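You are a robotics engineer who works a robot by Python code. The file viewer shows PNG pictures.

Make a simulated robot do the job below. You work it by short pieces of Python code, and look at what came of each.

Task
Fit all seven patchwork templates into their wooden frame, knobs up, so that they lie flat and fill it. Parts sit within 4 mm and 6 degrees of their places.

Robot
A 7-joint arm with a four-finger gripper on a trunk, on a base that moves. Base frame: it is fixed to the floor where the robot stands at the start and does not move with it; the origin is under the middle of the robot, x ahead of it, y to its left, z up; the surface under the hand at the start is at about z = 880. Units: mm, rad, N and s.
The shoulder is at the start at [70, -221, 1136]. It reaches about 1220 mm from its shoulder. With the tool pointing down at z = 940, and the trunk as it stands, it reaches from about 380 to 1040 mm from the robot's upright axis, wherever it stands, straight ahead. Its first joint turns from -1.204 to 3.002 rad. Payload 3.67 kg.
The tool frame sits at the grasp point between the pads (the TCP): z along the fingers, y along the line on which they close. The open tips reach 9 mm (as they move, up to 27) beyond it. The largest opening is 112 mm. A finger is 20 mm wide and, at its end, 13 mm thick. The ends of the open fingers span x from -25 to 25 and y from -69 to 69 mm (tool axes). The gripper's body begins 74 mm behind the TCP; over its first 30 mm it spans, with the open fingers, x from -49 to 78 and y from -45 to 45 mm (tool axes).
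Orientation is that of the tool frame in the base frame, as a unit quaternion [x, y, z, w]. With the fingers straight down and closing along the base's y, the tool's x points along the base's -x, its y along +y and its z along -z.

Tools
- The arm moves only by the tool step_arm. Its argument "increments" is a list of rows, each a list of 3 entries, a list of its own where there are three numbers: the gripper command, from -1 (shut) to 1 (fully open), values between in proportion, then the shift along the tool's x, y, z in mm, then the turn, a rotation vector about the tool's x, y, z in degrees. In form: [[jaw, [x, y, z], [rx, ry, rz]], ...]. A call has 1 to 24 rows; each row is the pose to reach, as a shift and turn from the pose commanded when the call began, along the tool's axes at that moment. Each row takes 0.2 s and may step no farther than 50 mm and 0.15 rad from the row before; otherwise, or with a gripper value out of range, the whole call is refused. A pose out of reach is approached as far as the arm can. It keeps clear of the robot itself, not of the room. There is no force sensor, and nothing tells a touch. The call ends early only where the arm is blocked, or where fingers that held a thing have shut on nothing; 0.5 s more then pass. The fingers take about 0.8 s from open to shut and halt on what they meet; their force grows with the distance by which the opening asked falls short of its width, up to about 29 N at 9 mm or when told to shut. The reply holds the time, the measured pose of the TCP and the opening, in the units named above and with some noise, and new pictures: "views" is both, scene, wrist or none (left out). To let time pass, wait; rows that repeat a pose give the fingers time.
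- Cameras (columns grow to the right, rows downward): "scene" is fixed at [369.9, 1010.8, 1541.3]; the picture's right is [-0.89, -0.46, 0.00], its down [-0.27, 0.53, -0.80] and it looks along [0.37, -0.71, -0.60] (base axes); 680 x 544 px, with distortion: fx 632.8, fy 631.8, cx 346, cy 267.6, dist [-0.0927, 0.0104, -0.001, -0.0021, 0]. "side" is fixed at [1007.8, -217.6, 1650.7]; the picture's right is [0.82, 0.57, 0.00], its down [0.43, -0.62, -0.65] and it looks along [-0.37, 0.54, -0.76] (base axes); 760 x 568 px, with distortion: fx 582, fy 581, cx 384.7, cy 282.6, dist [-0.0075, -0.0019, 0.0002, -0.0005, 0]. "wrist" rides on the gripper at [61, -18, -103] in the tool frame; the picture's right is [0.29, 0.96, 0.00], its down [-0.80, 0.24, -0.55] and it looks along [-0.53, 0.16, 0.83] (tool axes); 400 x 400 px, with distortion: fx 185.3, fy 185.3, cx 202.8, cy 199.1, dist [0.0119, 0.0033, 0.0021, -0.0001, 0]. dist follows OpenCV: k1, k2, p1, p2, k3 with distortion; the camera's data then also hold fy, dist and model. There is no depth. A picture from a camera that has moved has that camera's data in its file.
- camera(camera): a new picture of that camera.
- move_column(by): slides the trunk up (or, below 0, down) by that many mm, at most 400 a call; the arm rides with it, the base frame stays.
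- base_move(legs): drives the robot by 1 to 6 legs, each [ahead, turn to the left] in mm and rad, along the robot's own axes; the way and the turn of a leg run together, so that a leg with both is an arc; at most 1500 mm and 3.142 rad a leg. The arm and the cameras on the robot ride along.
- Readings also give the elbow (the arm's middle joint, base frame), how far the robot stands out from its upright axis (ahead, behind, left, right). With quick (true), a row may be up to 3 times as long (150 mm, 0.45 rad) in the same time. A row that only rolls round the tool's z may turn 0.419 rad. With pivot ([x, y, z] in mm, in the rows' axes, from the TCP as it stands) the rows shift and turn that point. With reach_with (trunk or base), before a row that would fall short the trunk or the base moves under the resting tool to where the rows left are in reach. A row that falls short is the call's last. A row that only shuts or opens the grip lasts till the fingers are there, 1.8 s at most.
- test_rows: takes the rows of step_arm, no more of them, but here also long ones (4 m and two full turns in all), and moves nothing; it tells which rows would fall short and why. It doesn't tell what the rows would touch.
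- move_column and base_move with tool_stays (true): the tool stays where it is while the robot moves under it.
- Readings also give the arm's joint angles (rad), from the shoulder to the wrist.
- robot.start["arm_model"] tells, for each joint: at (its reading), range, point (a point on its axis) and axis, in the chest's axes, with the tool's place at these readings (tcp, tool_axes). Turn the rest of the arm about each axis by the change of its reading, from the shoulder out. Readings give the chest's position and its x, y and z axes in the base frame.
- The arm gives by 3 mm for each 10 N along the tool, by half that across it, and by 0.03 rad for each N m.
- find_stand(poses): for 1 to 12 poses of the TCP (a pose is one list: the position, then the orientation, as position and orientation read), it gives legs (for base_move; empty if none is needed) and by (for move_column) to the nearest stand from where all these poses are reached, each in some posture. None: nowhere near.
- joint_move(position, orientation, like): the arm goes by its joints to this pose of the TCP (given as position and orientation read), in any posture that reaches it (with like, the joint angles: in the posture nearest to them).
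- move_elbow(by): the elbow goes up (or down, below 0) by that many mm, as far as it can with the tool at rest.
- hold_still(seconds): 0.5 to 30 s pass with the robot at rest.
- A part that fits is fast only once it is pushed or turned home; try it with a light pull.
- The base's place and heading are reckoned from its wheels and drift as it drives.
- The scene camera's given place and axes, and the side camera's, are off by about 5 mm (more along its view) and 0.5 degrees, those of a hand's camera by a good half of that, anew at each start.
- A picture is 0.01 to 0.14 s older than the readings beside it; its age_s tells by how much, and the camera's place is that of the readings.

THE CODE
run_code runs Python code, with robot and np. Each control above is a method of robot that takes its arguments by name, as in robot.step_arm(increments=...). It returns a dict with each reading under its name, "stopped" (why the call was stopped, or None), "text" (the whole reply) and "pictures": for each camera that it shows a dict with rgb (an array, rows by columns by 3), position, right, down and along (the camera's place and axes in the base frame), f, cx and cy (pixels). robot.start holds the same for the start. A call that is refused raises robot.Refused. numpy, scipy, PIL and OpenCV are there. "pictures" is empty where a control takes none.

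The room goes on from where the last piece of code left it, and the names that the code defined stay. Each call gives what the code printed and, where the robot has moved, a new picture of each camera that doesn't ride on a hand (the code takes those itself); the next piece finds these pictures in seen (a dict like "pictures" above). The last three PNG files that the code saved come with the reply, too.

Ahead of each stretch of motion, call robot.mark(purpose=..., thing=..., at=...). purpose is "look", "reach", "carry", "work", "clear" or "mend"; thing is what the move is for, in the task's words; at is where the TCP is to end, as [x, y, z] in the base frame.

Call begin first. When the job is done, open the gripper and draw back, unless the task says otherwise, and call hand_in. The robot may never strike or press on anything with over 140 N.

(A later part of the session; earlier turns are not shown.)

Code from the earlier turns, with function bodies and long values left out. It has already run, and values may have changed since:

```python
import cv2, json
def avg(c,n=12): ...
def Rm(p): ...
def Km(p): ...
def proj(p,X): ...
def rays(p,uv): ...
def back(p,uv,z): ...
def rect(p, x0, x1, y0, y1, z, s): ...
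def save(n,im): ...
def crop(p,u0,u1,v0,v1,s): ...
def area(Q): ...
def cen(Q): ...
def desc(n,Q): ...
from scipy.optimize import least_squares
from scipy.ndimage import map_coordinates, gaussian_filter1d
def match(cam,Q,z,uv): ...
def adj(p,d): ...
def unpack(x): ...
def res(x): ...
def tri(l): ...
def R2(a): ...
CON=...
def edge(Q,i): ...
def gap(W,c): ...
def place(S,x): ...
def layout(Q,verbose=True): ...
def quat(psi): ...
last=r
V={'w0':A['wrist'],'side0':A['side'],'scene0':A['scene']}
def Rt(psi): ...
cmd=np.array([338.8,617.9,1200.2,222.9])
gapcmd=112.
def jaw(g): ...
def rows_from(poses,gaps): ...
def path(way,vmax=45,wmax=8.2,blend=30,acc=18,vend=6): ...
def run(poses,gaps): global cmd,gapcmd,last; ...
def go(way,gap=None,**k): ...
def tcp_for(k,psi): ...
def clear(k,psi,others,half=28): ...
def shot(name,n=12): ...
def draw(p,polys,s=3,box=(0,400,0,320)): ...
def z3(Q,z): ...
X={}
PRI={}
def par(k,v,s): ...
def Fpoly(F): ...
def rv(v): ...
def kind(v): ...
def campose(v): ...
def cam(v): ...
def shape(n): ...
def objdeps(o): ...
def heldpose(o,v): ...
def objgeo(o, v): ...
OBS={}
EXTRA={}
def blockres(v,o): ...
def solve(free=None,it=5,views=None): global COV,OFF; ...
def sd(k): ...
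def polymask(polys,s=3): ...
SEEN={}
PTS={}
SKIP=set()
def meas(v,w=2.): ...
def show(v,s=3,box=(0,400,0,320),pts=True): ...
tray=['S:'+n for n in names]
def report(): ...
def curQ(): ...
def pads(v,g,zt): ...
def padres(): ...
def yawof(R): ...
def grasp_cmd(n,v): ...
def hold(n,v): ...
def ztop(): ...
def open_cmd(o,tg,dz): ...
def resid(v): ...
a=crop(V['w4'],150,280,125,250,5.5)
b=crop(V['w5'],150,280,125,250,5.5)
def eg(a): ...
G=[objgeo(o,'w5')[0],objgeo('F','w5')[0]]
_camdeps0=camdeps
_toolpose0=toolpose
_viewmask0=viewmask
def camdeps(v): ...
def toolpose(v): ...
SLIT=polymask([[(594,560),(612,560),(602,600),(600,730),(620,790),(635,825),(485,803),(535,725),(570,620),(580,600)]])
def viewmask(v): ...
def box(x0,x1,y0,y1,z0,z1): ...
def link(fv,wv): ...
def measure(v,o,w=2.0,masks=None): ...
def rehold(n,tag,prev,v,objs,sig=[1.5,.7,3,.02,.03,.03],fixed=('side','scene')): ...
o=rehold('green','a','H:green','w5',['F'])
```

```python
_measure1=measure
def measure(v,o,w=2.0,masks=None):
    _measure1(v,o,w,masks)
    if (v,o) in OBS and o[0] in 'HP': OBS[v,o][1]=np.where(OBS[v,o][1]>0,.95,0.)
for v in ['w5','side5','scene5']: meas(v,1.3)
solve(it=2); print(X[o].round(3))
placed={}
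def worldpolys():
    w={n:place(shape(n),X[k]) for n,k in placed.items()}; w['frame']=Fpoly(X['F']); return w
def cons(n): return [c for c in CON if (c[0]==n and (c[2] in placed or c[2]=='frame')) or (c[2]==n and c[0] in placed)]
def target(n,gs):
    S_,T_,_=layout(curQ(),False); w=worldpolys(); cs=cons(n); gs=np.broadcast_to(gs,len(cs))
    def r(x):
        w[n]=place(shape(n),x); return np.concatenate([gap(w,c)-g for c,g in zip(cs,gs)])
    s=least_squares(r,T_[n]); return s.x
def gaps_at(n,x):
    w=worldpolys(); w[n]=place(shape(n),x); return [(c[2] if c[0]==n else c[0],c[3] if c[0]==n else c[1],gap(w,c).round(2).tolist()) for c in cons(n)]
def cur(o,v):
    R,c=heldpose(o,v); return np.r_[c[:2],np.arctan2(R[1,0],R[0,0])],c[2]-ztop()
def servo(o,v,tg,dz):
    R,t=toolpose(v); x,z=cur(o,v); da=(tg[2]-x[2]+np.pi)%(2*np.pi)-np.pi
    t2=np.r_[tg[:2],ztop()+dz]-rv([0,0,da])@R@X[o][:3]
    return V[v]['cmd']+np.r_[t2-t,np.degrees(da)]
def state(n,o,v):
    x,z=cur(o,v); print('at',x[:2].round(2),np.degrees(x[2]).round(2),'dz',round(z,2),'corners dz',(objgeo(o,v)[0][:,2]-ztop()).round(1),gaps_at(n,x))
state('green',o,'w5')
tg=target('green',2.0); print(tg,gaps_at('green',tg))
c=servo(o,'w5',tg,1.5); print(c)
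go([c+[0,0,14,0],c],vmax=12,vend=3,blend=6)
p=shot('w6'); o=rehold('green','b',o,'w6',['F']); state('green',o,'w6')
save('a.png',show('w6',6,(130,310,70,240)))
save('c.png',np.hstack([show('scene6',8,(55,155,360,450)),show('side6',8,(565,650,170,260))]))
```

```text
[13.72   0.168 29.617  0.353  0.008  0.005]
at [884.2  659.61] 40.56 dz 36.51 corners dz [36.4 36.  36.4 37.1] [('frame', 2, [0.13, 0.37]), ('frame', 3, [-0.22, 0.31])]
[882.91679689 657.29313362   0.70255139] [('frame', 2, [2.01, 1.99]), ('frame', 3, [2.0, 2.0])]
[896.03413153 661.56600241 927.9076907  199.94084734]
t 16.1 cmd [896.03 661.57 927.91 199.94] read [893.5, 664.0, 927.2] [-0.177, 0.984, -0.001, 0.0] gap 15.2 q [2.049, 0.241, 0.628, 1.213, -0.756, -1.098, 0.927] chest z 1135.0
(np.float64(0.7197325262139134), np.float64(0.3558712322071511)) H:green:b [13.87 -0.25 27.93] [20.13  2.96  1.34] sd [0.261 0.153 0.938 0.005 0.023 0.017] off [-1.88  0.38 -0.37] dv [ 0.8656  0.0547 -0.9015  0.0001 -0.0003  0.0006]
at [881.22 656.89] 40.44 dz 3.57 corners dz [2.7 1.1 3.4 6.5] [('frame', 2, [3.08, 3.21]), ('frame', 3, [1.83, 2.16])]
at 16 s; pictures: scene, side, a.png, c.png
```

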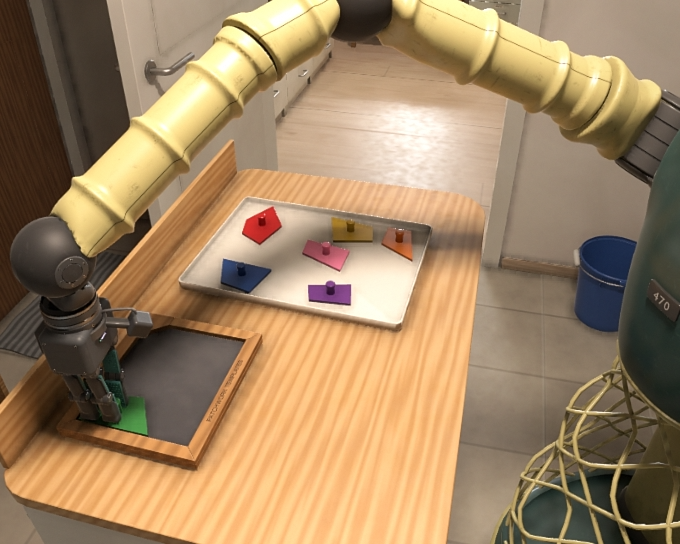

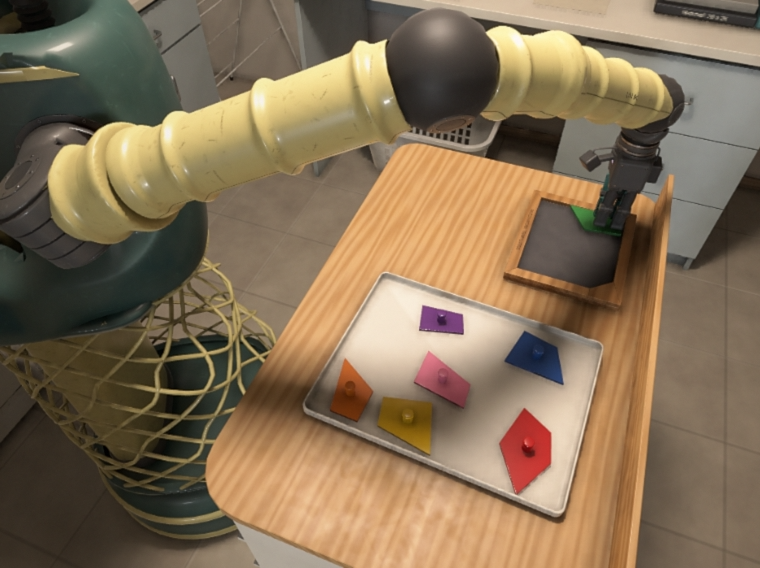

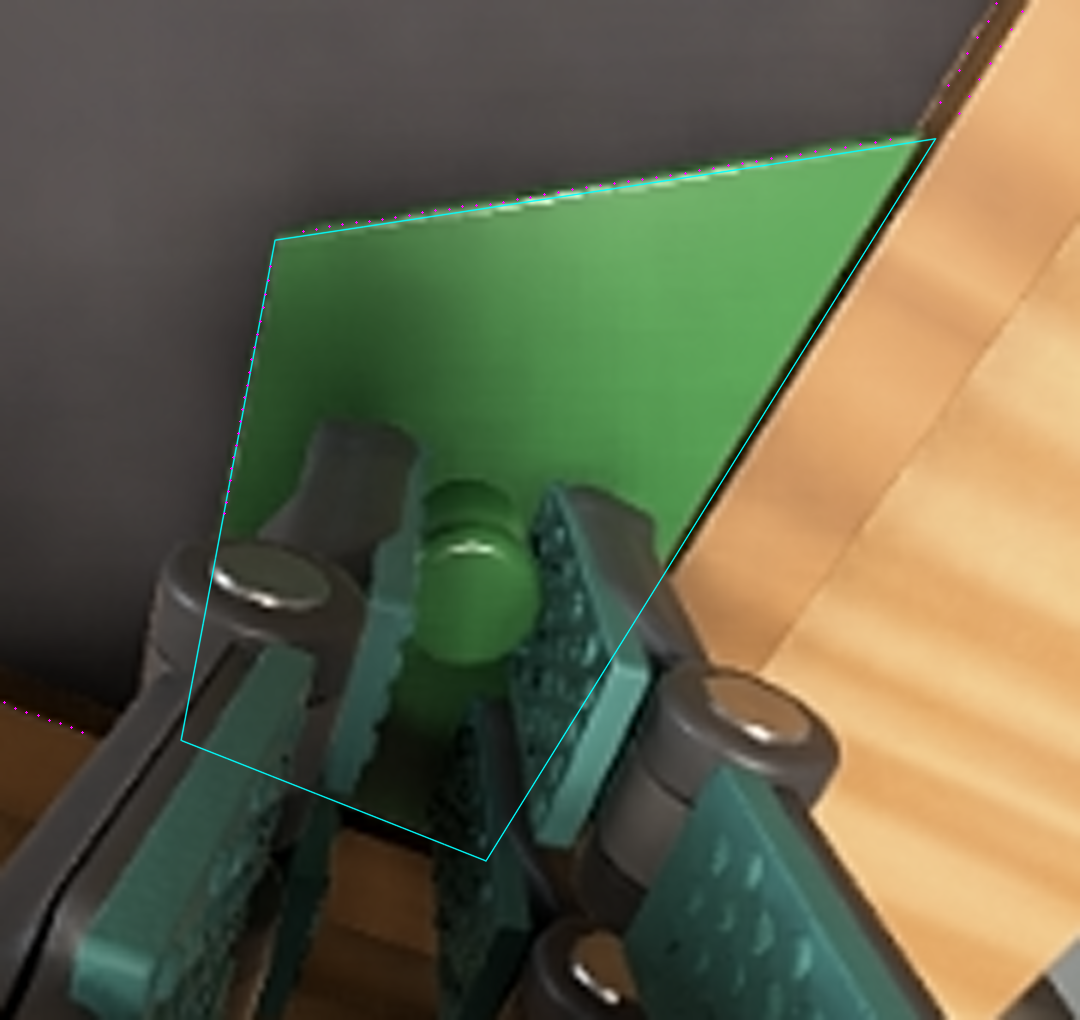

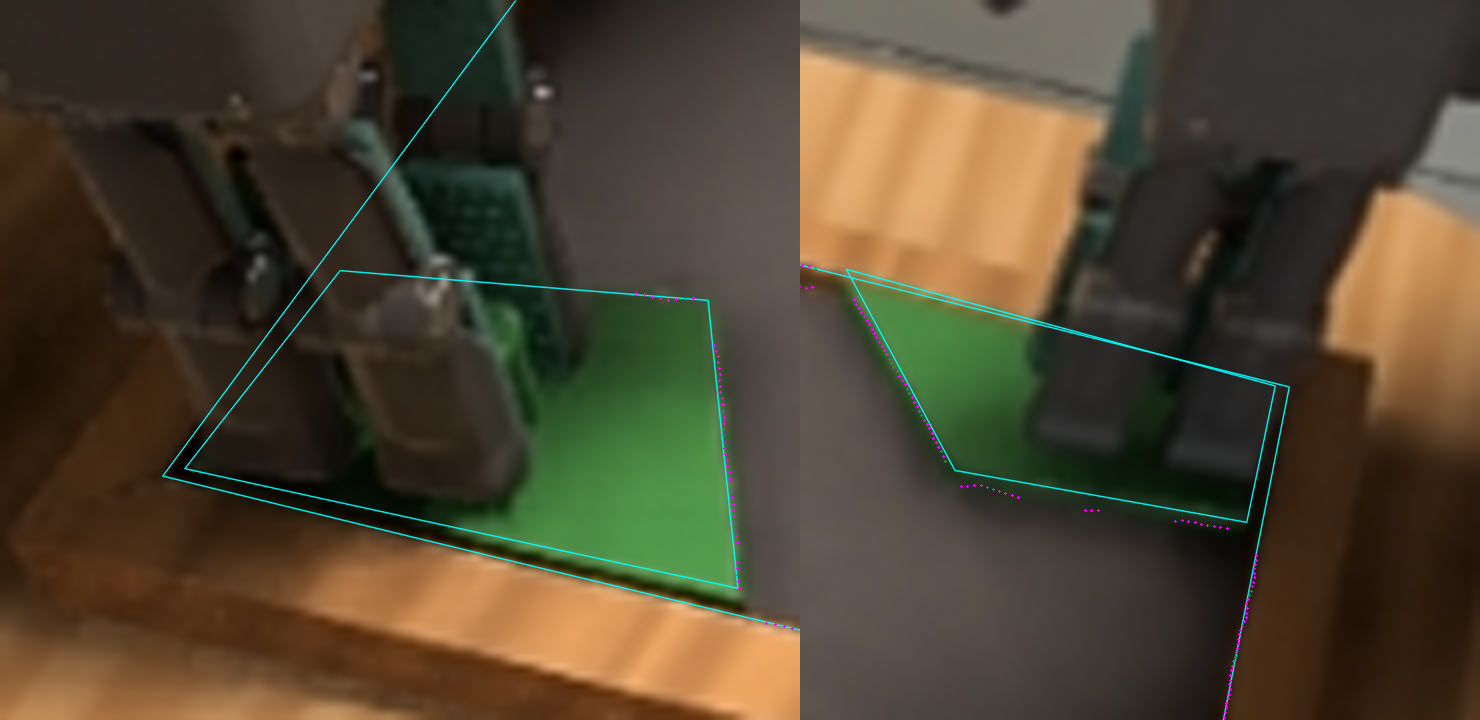

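```python
TIGHT=[.1,.1,.1,.002,.002,.002]
o=rehold('green','b','H:green:a','w6',['F'],sig=TIGHT); state('green',o,'w6')
for v in ['w6','side6','scene6']: resid(v)
report()
def topview(v,c,half=70,s=7,z=None,objs=None):
    z=ztop() if z is None else z
    im=np.clip(rect(cam(v),c[0]-half,c[0]+half,c[1]-half,c[1]+half,z,s),0,255); im=(255*(im/255)**.7).astype(np.uint8).copy()
    for k in (SEEN[v] if objs is None else objs):
        Q=objgeo(k,v)[0]; cp=cam(v)['position']; Q=cp+(Q-cp)*((z-cp[2])/(Q[:,2]-cp[2]))[:,None]
        for i in range(len(Q)):
            for q in np.linspace(Q[i],Q[(i+1)%len(Q)],14):
                cv2.circle(im,(int((q[0]-c[0]+half)*s*16),int((c[1]+half-q[1])*s*16)),16,(0,255,255) if k!='F' else (255,0,255),-1,cv2.LINE_AA,4)
    return im
save('a.png',topview('w6',[875,640]))
save('b.png',show('w6'))
```

```text
(np.float64(0.7537335839900166), np.float64(0.3671710817244589)) H:green:b [13.64 -0.19 29.42] [20.09  0.51  0.51] sd [0.219 0.138 0.6   0.004 0.007 0.005] off [-1.85  0.27 -0.22] dv [ 0.8912 -0.0562 -0.7518  0.0002  0.0001  0.0001]
at [881.43 656.93] 40.36 dz 2.24 corners dz [2.2 1.6 1.9 3.1] [('frame', 2, [2.93, 3.02]), ('frame', 3, [1.89, 2.12])]
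F [2 2 3 3 3 3] [0 0 0 0 1 1] [-0.01  0.06 -0.06  0.11 -0.1  -0.1 ]
H:green:b [0 0 3 3] [0.   0.   0.95 0.95] [ 0.12  0.12 -0.11  0.07]
F [0 0 1 1 2 2 3 3 3 3 4 4] [0 0 0 0 0 0 0 0 1 1 0 0] [-0.04 -0.01  0.04 -0.   -0.13  0.1   0.   -0.07  0.05  0.09  0.11 -0.08]
H:green:b [0 0 3 3] [0.95 0.95 0.95 0.95] [ 0.72 -0.28 -1.13 -1.12]
F [0 0 0 0 3 3 4 4] [0 0 1 1 0 0 0 0] [ 0.01  0.03  0.04 -0.    0.   -0.    0.11 -0.1 ]
H:green:b [0 0 3 3] [0.   0.   0.95 0.95] [-0.01  0.05 -0.08  0.04]
odo [ 0.9067 -0.9283 -0.005 ] [1.093 1.383 0.002]
mount [ 0.4223  0.2497  2.7929 -0.0021 -0.     -0.0007] [0.178 0.175 0.524 0.001 0.001 0.001]
zp [887.4845] [0.709]
th [3.9587] [0.132]
zf [898.6307] [0.701]
dep [6.5502] [0.132]
F [807.8965 462.6721   0.2163 159.9366 200.057   34.8156  29.7849] [0.473 0.455 0.001 0.277 0.315 0.356 0.283]
b:side [0.0014] [0.035]
b:scene [-0.0443] [0.031]
b:wrist [-0.0188] [0.029]
at 16 s; pictures: a.png, b.png
```

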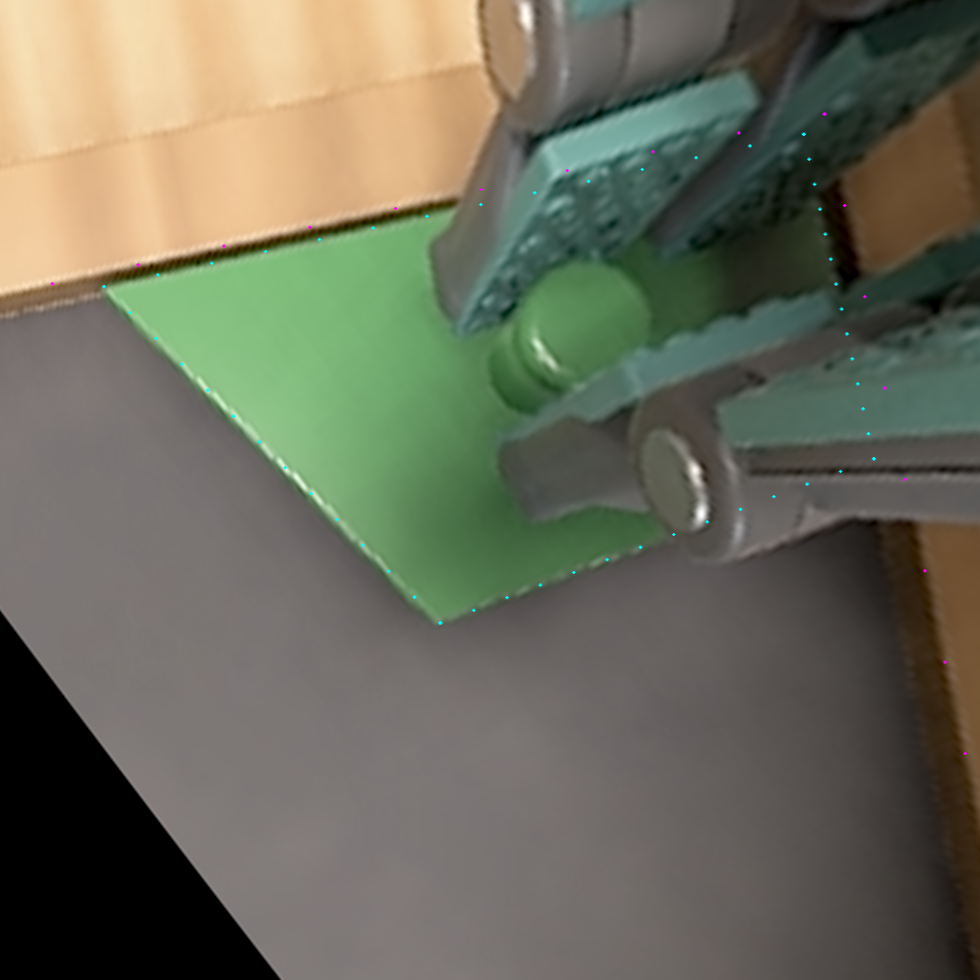

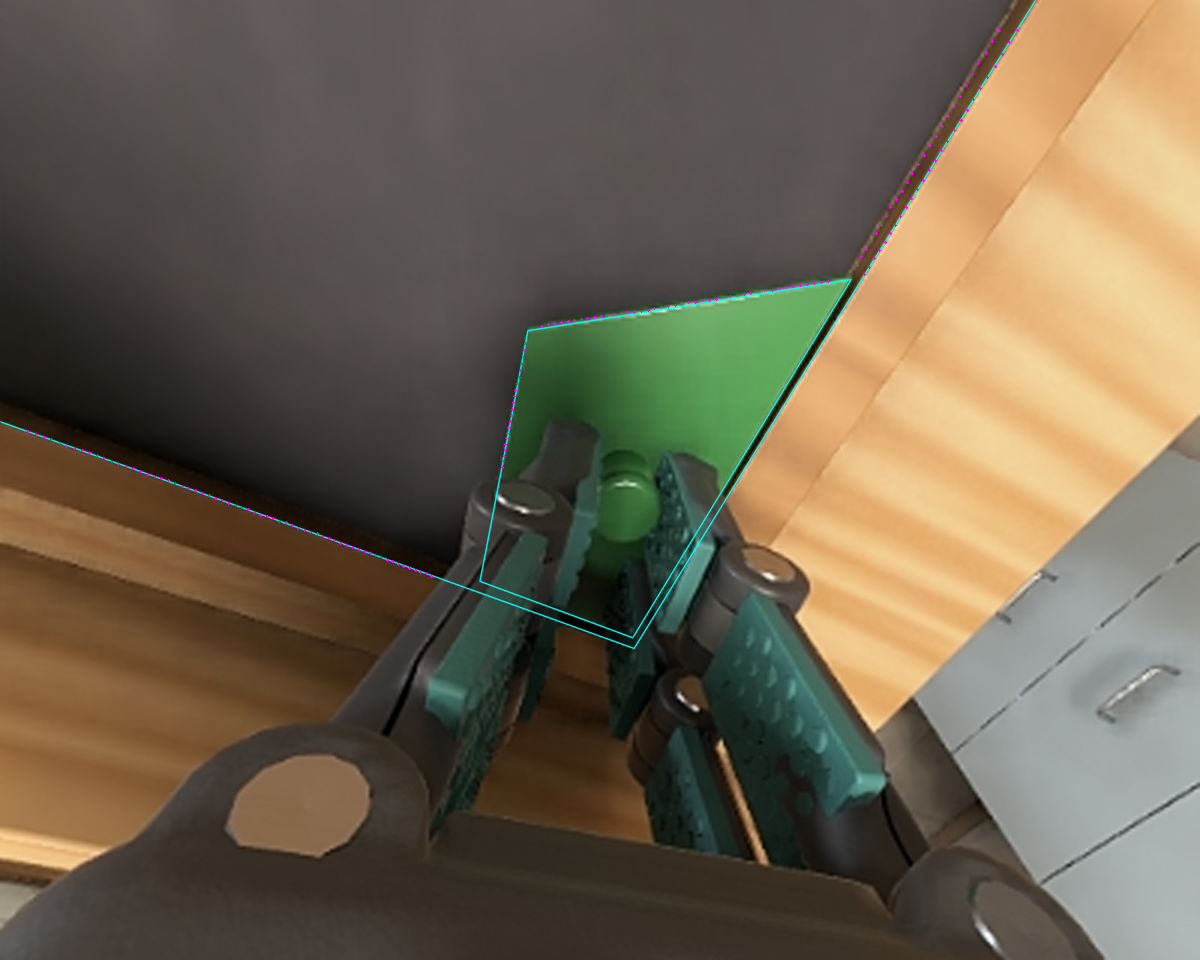

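```python
PRI['dep']=(np.array([6.]),np.array([.05])); PRI['th']=(np.array([4.]),np.array([.05]))
for k in [('side6',o,0),('side6',o,3)]: SKIP.add(k)
meas('side6',1.3); solve(it=2); state('green',o,'w6')
tg=target('green',0.1); c=servo(o,'w6',tg,0.2); print(c-cmd)
run(np.array([(cmd+c)/2,c]),[7,7])
p=shot('w7'); o=rehold('green','c',o,'w7',['F'],sig=TIGHT,fixed=('scene',)); state('green',o,'w7')
for v in ['w7','scene7']: resid(v)
save('a.png',topview('w7',[875,640]))
```

```text
at [881.33 656.84] 40.33 dz 1.72 corners dz [1.7 1.2 1.4 2.4] [('frame', 2, [2.99, 3.07]), ('frame', 3, [1.88, 2.06])]
[ 2.47200432  2.41855668 -1.52377733 -0.10008905]
t 16.9 cmd [898.51 663.98 926.38 199.84] read [897.5, 665.8, 925.2] [-0.172, 0.985, 0.0, 0.0] gap 15.2 q [2.042, 0.237, 0.627, 1.199, -0.752, -1.1, 0.929] chest z 1134.9
(np.float64(0.727441743944579), np.float64(0.3511396105548848)) H:green:c [13.63 -0.24 29.33] [20.02  0.32  0.5 ] sd [0.216 0.137 0.599 0.003 0.007 0.005] off [-1.34 -0.06 -0.37] dv [-0.2751 -0.2603 -0.257   0.0003  0.0002 -0.0003]
at [884.42 659.06] 39.86 dz 0.07 corners dz [ 0.1 -0.4 -0.3  0.7] [('frame', 2, [-0.2, -0.52]), ('frame', 3, [0.79, 0.14])]
F [2 2 3 3 3 3] [0 0 0 0 1 1] [ 0.03  0.01 -0.02  0.12 -0.21 -0.3 ]
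H:green:c [0 0 3 3] [0.   0.   0.95 0.95] [ 0.03  0.   -0.06  0.05]
F [0 0 0 0 3 3 4 4] [0 0 1 1 0 0 0 0] [ 0.04  0.06 -0.14 -0.19  0.01 -0.    0.1  -0.09]
H:green:c [0 0 3 3] [0.   0.   0.95 0.95] [ 0.01  0.12 -0.07 -0.04]
at 17 s; pictures: scene, side, a.png
```

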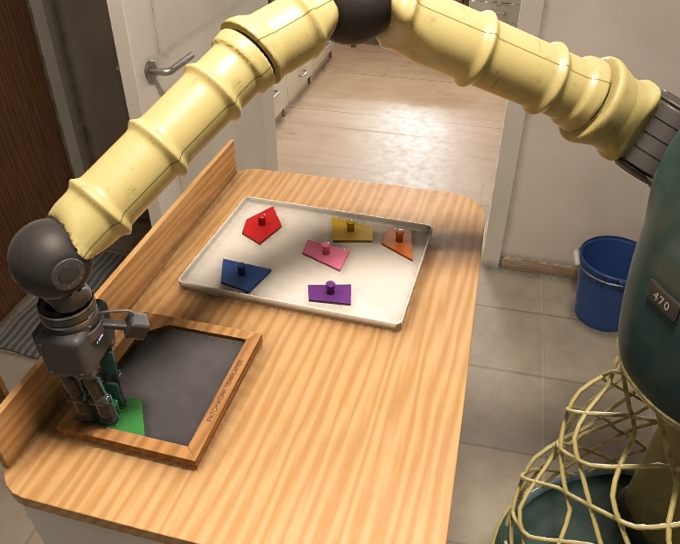

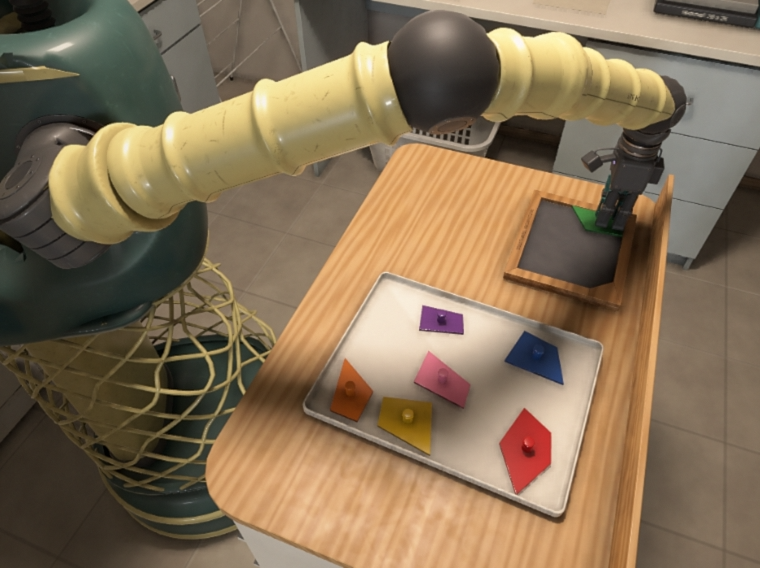

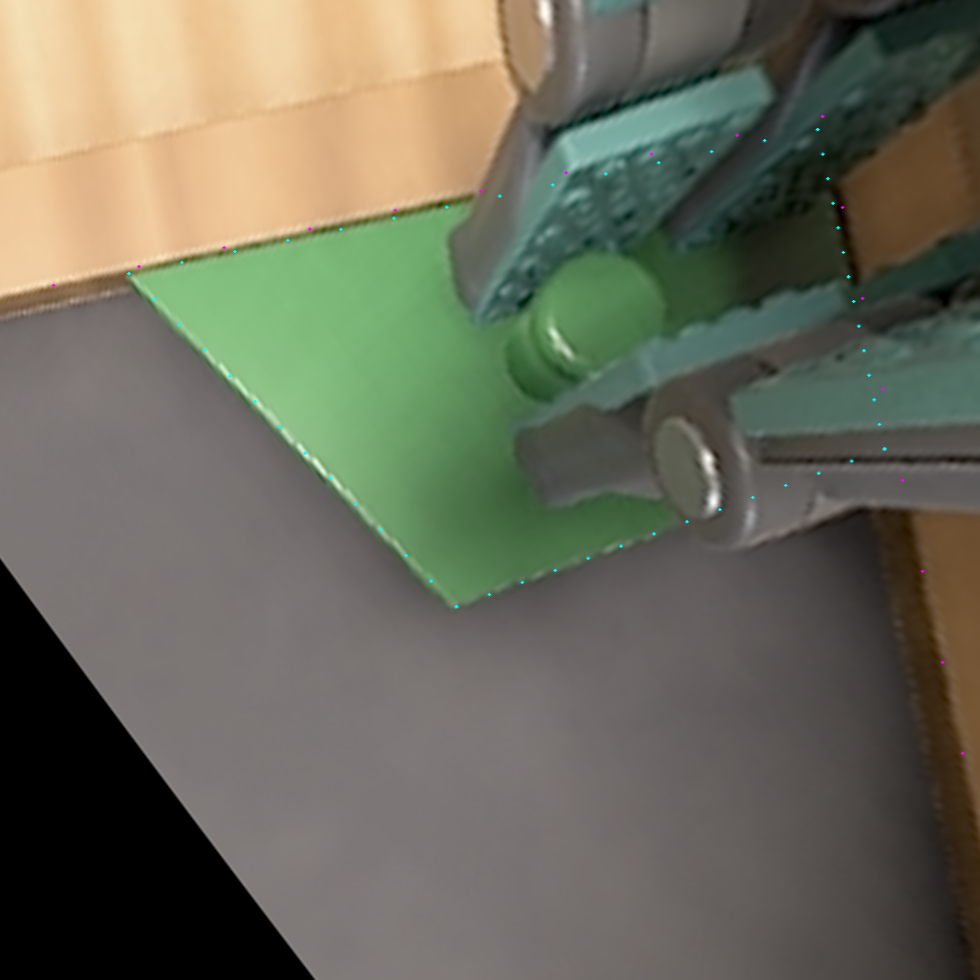

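```python
def release(n,o,vprev,v,g=27):
    robot.mark(purpose='clear',thing=n+' template',at=[float(cmd[0]),float(cmd[1]),float(cmd[2])])
    run(np.array([cmd]),[g]); shot(v)
    x,z=cur(o,vprev); k='P:'+n; par(k,x,[1,1,.02]); placed[n]=k
    SEEN[v]=['F']+list(placed.values()); camdeps(v); meas(v,3); solve([k,'v:'+v],views=[v]); meas(v,1.3); solve(it=2)
    del placed[n]; print('released',n,X[k].round(3),gaps_at(n,X[k])); placed[n]=k
def to_piece(n,psi,v):
    xy=tcp_for(cen(curQ()[n]),psi); robot.mark(purpose='reach',thing=n+' template',at=[float(xy[0]),float(xy[1]),919.5])
    d=xy-cmd[:2]; d/=np.linalg.norm(d)
    go([cmd+[0,0,58,0],[*(xy-d*18),980,psi],[*xy,948,psi]],gap=27,blend=28)
    shot(v); SEEN[v]=list(tray); camdeps(v); meas(v,3.5); solve(['v:'+v],views=[v]); meas(v,1.5); print(solve(it=2))
    R,t=toolpose(v); print('knob in tool',(R.T@(np.r_[cen(curQ()[n]),X['zp'][0]]-t)).round(2),'off',(t-cmd[:3]).round(2))
release('green',o,'w7','w8')
save('a.png',topview('w8',[875,640]))
to_piece('blue',150,'w9')
save('b.png',show('w9'))
```

```text
t 17.5 cmd [898.51 663.98 926.38 199.84] read [896.9, 665.5, 927.2] [-0.172, 0.985, 0.001, 0.0] gap 26.7 q [2.044, 0.237, 0.628, 1.199, -0.752, -1.1, 0.927] chest z 1135.0
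released green [883.977 659.214   0.698] [('frame', 2, [0.21, 0.01]), ('frame', 3, [0.5, 0.1])]
t 20.6 cmd [925.55 314.19 948.   150.  ] read [926.2, 315.8, 947.5] [0.257, 0.966, -0.001, 0.0] gap 26.7 q [2.52, 0.586, 0.147, 1.829, -0.791, -0.843, 1.625] chest z 1135.4
(np.float64(0.7196680853273364), np.float64(0.3529698015798679))
knob in tool [14.12 -0.37 60.08] off [-0.63  0.72 -0.26]
at 21 s; pictures: scene, side, a.png, b.png
```

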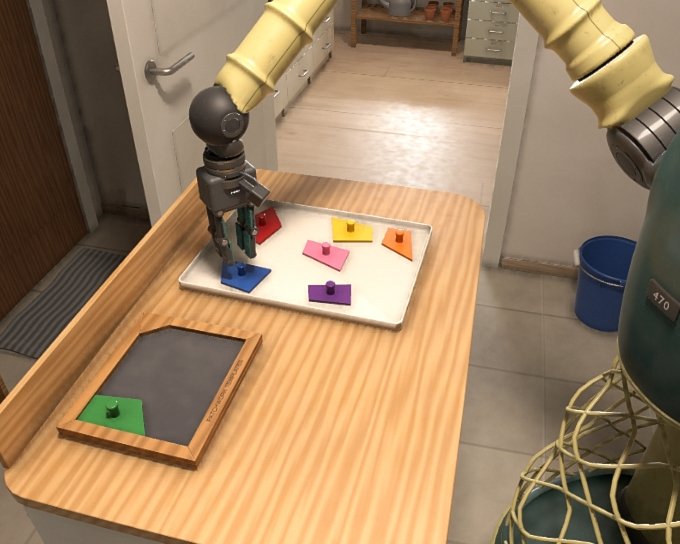

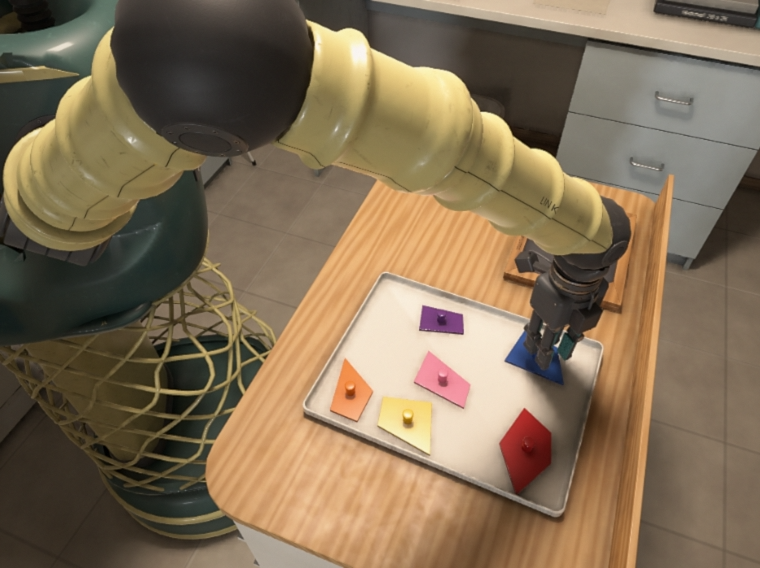

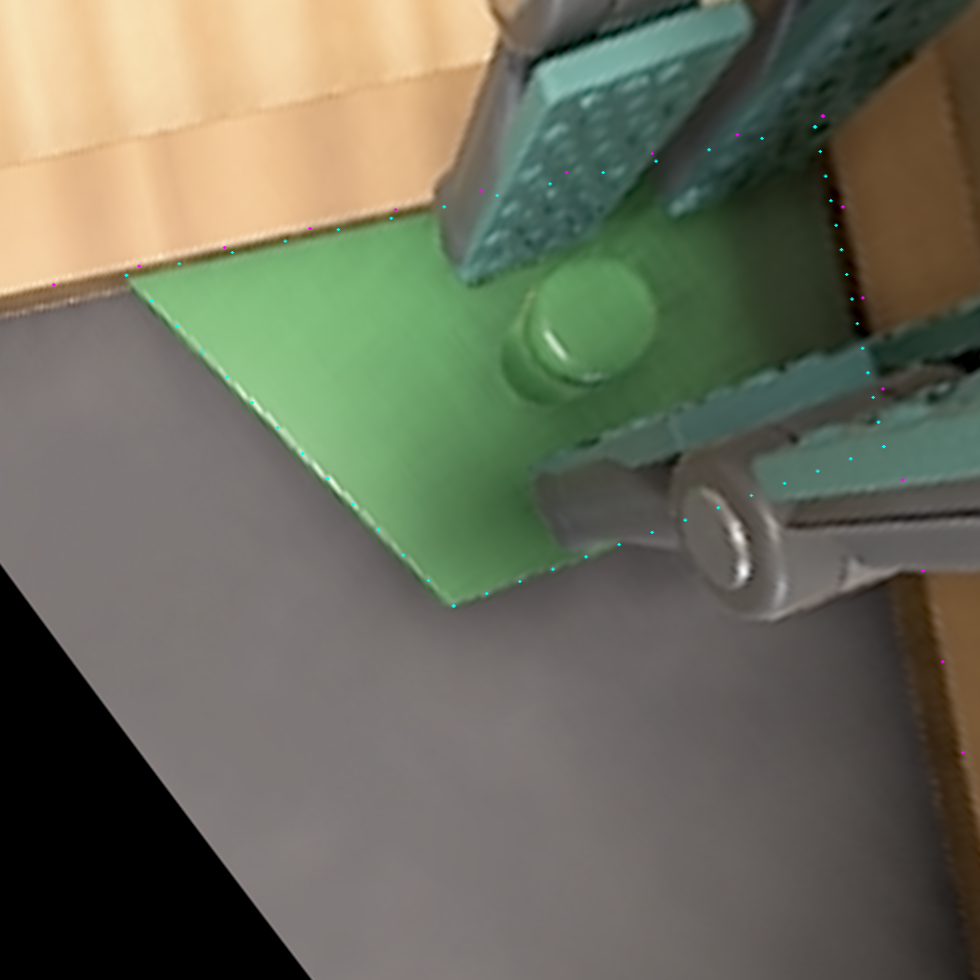

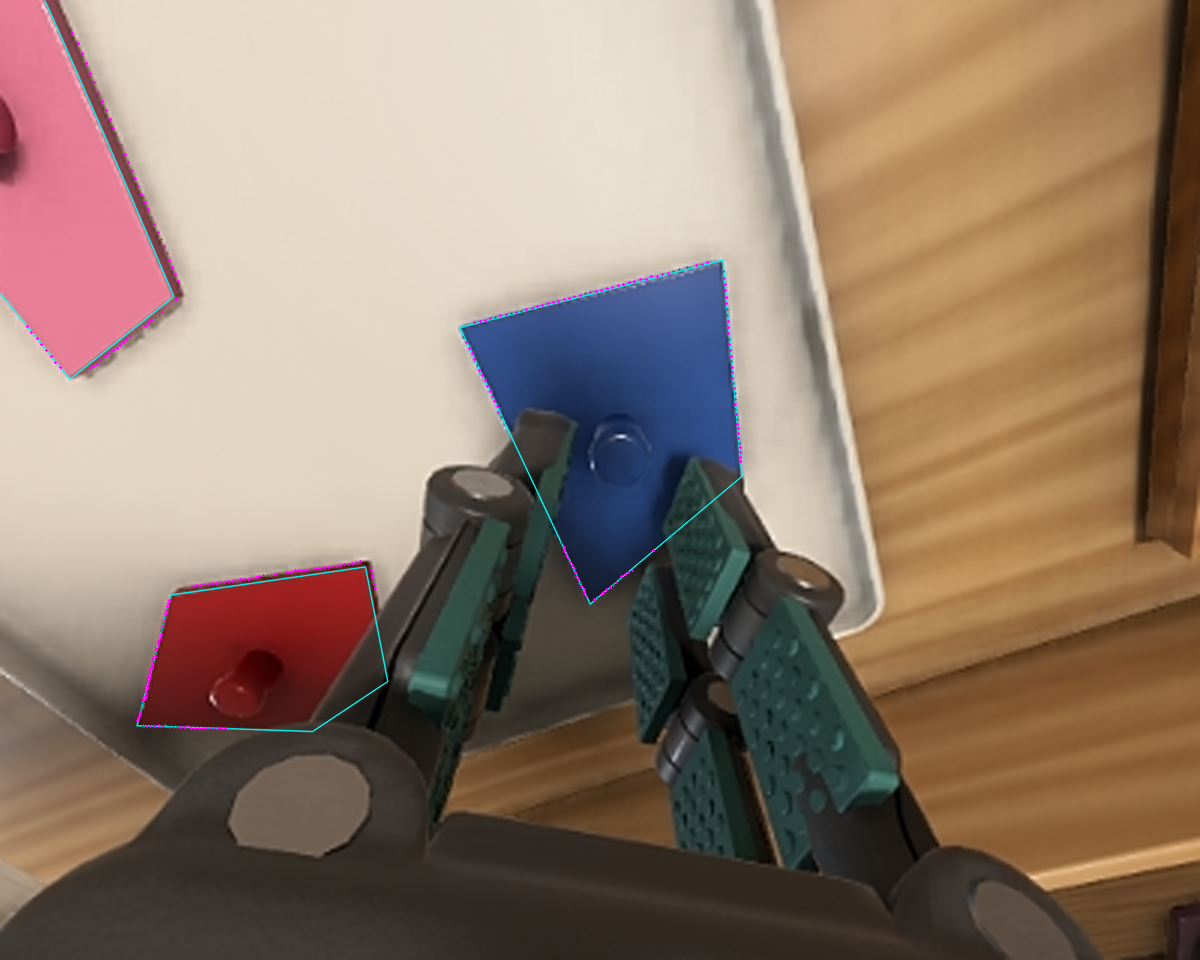

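```python
def grip(n,vprev,v):
    g=grasp_cmd(n,vprev); ps=path([g],vmax=15,vend=3)
    run(np.r_[ps,[g]],[gapcmd]*len(ps)+[7]); shot(v)
    assert 12<last['finger_gap']<18
    hold(n,v)
def target(n,gs):
    S_,T_,_=layout(curQ(),False); w=worldpolys(); cs=cons(n)
    gs=[gs]*len(cs) if np.isscalar(gs) else gs
    def r(x):
        w[n]=place(shape(n),x); out=[]
        for c,g in zip(cs,gs):
            d=gap(w,c); out.append(d-d.mean() if g is None else d-g)
        return np.concatenate(out)
    return least_squares(r,T_[n]).x
def carry(n,tg,v,dz=11,fixed=('side','scene')):
    c=open_cmd('H:'+n,tg,dz)
    robot.mark(purpose='carry',thing=n+' template',at=[float(c[0]),float(c[1]),float(c[2]-dz-2)])
    d=c[:2]-cmd[:2]; d/=np.linalg.norm(d)
    go([cmd+[0,0,62,0],[*(c[:2]-d*4),982,c[3]],c],blend=27,vend=4)
    shot(v); o=rehold(n,'a','H:'+n,v,['F']+list(placed.values()),fixed=fixed); state(n,o,v); return o
V['scene9']=avg('scene',4); SEEN['scene9']=['F','P:green']; meas('scene9',1.5); resid('scene9')
grip('blue','w9','w10')
print(cons('blue')); tg=target('blue',[None,3.5,2.0]); print(gaps_at('blue',tg))
o=carry('blue',tg,'w11')
for v in ['w11','side11','scene11']: resid(v)
save('a.png',show('w11'))
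save('c.png',np.hstack([show('scene11',5,(55,245,330,470)),show('side11',5,(500,640,160,300))]))
```

```text
F [0 0 0 0 1 1 1 1 2 2 2 2 3 3 4 4] [0 0 1 1 0 0 1 1 0 0 1 1 0 0 0 0] [ 0.06  0.03 -0.14 -0.15 -0.03 -0.04 -0.34 -0.41 -0.13  0.   -0.12  0.13  0.05 -0.01  0.1  -0.1 ]
P:green [0 0 3 3] [0.   0.   0.95 0.95] [-0.38 -0.3  -0.16 -0.24]
t 22.1 cmd [926.11 313.43 919.92 150.  ] read [926.6, 314.8, 919.0] [0.257, 0.966, -0.001, 0.0] gap 15.7 q [2.477, 0.588, 0.145, 1.829, -0.812, -0.803, 1.637] chest z 1136.0
(np.float64(0.7472974331697404), np.float64(0.3910092350759123)) H:blue [14.56  0.06 33.06] [29.67  0.09 -0.22] off [-0.93  1.59  0.79]
[('green', 3, 'blue', 1), ('blue', 2, 'frame', 3), ('blue', 3, 'frame', 4)]
[('green', 3, [2.41, 2.43]), ('frame', 3, [3.6, 3.4]), ('frame', 4, [1.91, 2.09])]
t 24.9 cmd [825.18 625.47 940.78 163.19] read [824.7, 625.9, 939.2] [0.145, 0.989, 0.001, 0.0] gap 15.7 q [2.218, 0.199, 0.494, 1.475, -0.639, -0.941, 1.621] chest z 1136.0
(np.float64(0.7663593389337646), np.float64(0.3789283594264875)) H:blue:a [14.38 -0.23 31.56] [29.58 -1.78 -0.62] sd [0.214 0.185 0.708 0.003 0.01  0.009] off [-0.87  0.38  0.25] dv [ 0.8758  0.2007  0.2682 -0.0002  0.0001 -0.0011]
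at [810.46 629.92] 12.88 dz 12.84 corners dz [14.  13.1 11.8 12.1] [('green', 3, [2.75, 2.73]), ('frame', 3, [3.22, 3.03]), ('frame', 4, [1.29, 1.53])]
F [0 0 0 0 4 4] [0 0 1 1 0 0] [ 0.07  0.11 -1.03 -0.88  0.08 -0.07]
H:blue:a [0 0 3 3] [0.   0.   0.95 0.95] [-0.01  0.02  0.05 -0.07]
F [0 0 1 1 2 2 4 4] [0 0 0 0 0 0 0 0] [-0.02 -0.05  0.01  0.02 -0.1   0.1  -0.05 -0.08]
P:green [0 0] [0.95 0.95] [0.43 0.81]
H:blue:a [0 0 1 1] [0.95 0.95 0.   0.  ] [-0.53  0.41  0.11 -0.07]
F [0 0 0 0 2 2 2 2 3 3 4 4] [0 0 1 1 0 0 1 1 0 0 0 0] [ 0.04  0.13 -0.07 -0.31 -0.    0.13  0.11  0.53 -0.14 -0.17 -0.03 -0.1 ]
P:green [0 0] [0. 0.] [-0.06 -0.06]
H:blue:a [0 0 2 2 3 3] [0.   0.   0.95 0.95 0.95 0.95] [-0.01  0.01  0.03  0.01  0.04  0.15]
at 25 s; pictures: scene, side, a.png, c.png
```

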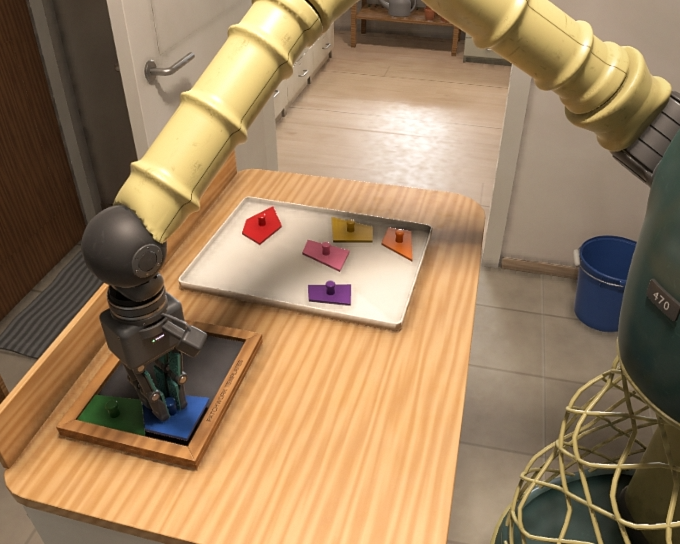

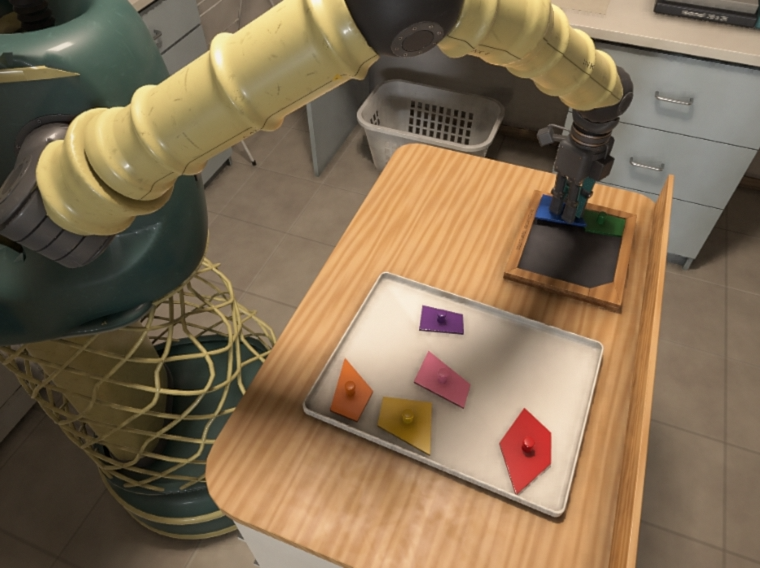

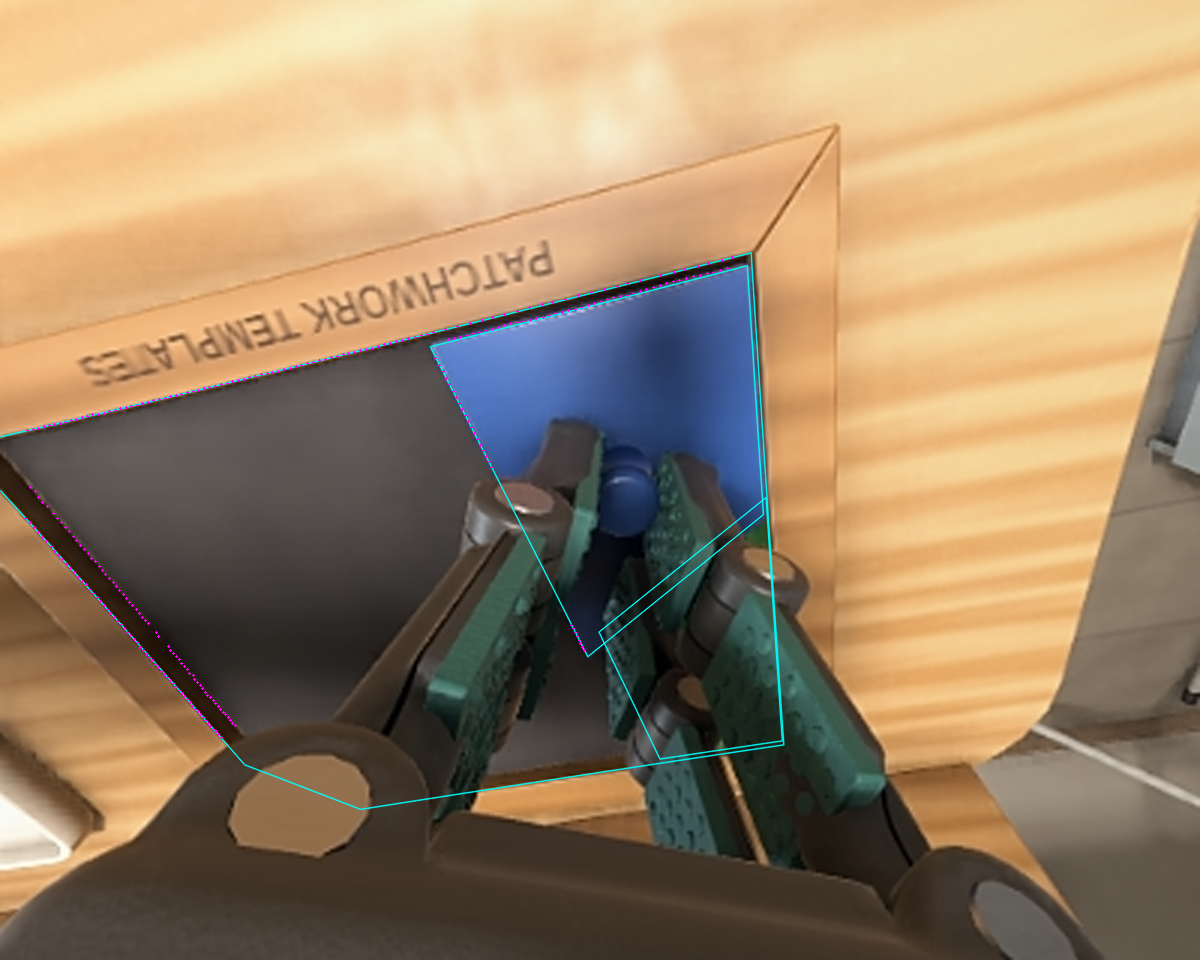

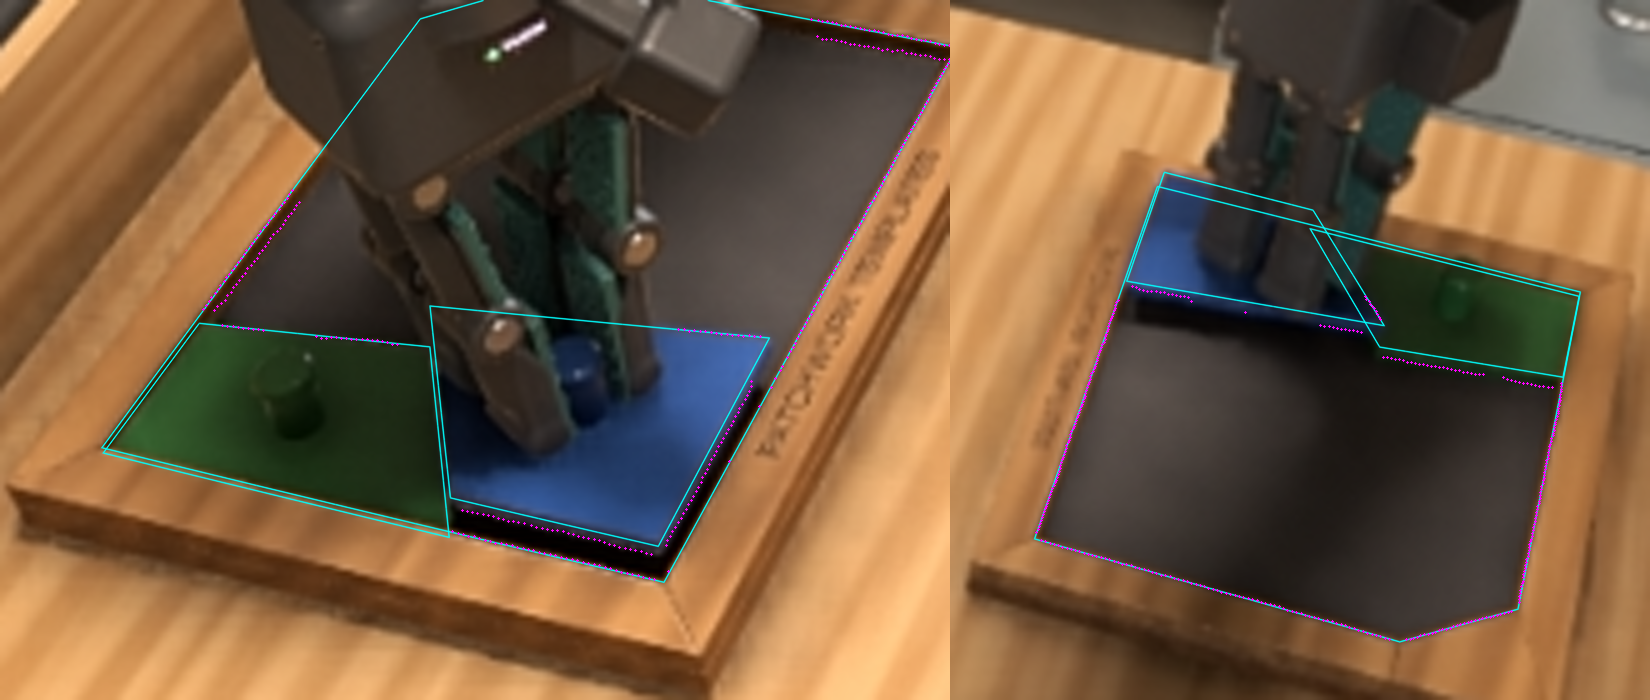

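```python
def measure(v,o,w=2.0,masks=None):
    _measure1(v,o,w,masks)
    if (v,o) in OBS and o[0] in 'HP': OBS[v,o][1]=np.where(OBS[v,o][1]>0,.95,0.)
    if (v,o) in OBS and o=='F': OBS[v,o][3]=np.where(OBS[v,o][1]>0,2.0,OBS[v,o][3])
PRI['dep']=(np.array([6.5]),np.array([1.])); PRI['th']=(np.array([4.]),np.array([.3]))
for v in SEEN: meas(v,1.4)
print(solve(it=3)); report(); S,T,W=layout(curQ())
for k in X:
    if k[0] in 'HP': print(k,X[k].round(3),sd(k).round(3))
state('blue',o,'w11')
a=crop(V['w10'],135,275,75,235,6); b=crop(V['w11'],135,275,75,235,6)
a2=crop(V['w7'],160,300,75,235,6); b2=crop(V['w8'],160,300,75,235,6)
save('b.png',np.hstack([np.dstack([eg(a),eg(b),eg(b)]),np.dstack([eg(a2),eg(b2),eg(b2)])]))
```

```text
(np.float64(0.6946819180727635), np.float64(0.3154648008122649))
odo [ 0.6568 -1.1632 -0.0054] [1.057 1.342 0.001]
mount [ 0.4267  0.1939  2.6585 -0.0023  0.0002 -0.001 ] [0.163 0.159 0.503 0.001 0.001 0.001]
zp [887.5112] [0.61]
th [4.0562] [0.112]
zf [898.6931] [0.601]
dep [6.8676] [0.245]
F [807.7874 462.479    0.2166 159.9739 200.0664  34.8248  29.7925] [0.322 0.308 0.001 0.226 0.249 0.313 0.249]
b:side [-0.0216] [0.03]
b:scene [-0.0661] [0.028]
b:wrist [-0.0342] [0.027]
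gaps [0.77 0.72] rms 0.2
purple [917.1 603.9] -95.8
blue [809.3 632.2] 12.9
green [883.1 658.5] 40.1
pink [812.8 560.9] -80.4
orange [839.6 500.3] -88.1
yellow [867.4 577.4] -94.6
red [912.1 523. ] -60.8
H:green [13.875 -0.022 32.022  0.351  0.003 -0.003] [1.207 0.672 0.553 0.019 0.006 0.004]
H:green:a [13.72  -0.017 29.364  0.351  0.007  0.007] [0.203 0.137 0.561 0.003 0.007 0.005]
H:green:b [13.657 -0.155 29.322  0.351  0.006  0.008] [0.2   0.135 0.567 0.003 0.007 0.005]
H:green:c [13.626 -0.196 29.299  0.351  0.006  0.008] [0.205 0.138 0.573 0.003 0.007 0.006]
P:green [884.102 659.204   0.698] [0.399 0.397 0.004]
H:blue [14.431 -0.187 33.071  0.516  0.001 -0.004] [1.208 0.681 0.617 0.019 0.005 0.004]
H:blue:a [14.358 -0.217 31.587  0.516 -0.031 -0.01 ] [0.214 0.186 0.711 0.003 0.01  0.009]
at [810.39 630.09] 12.88 dz 13.54 corners dz [14.7 13.8 12.5 12.9] [('green', 3, [2.83, 2.66]), ('frame', 3, [3.18, 3.01]), ('frame', 4, [1.31, 1.52])]
at 25 s; pictures: b.png
```

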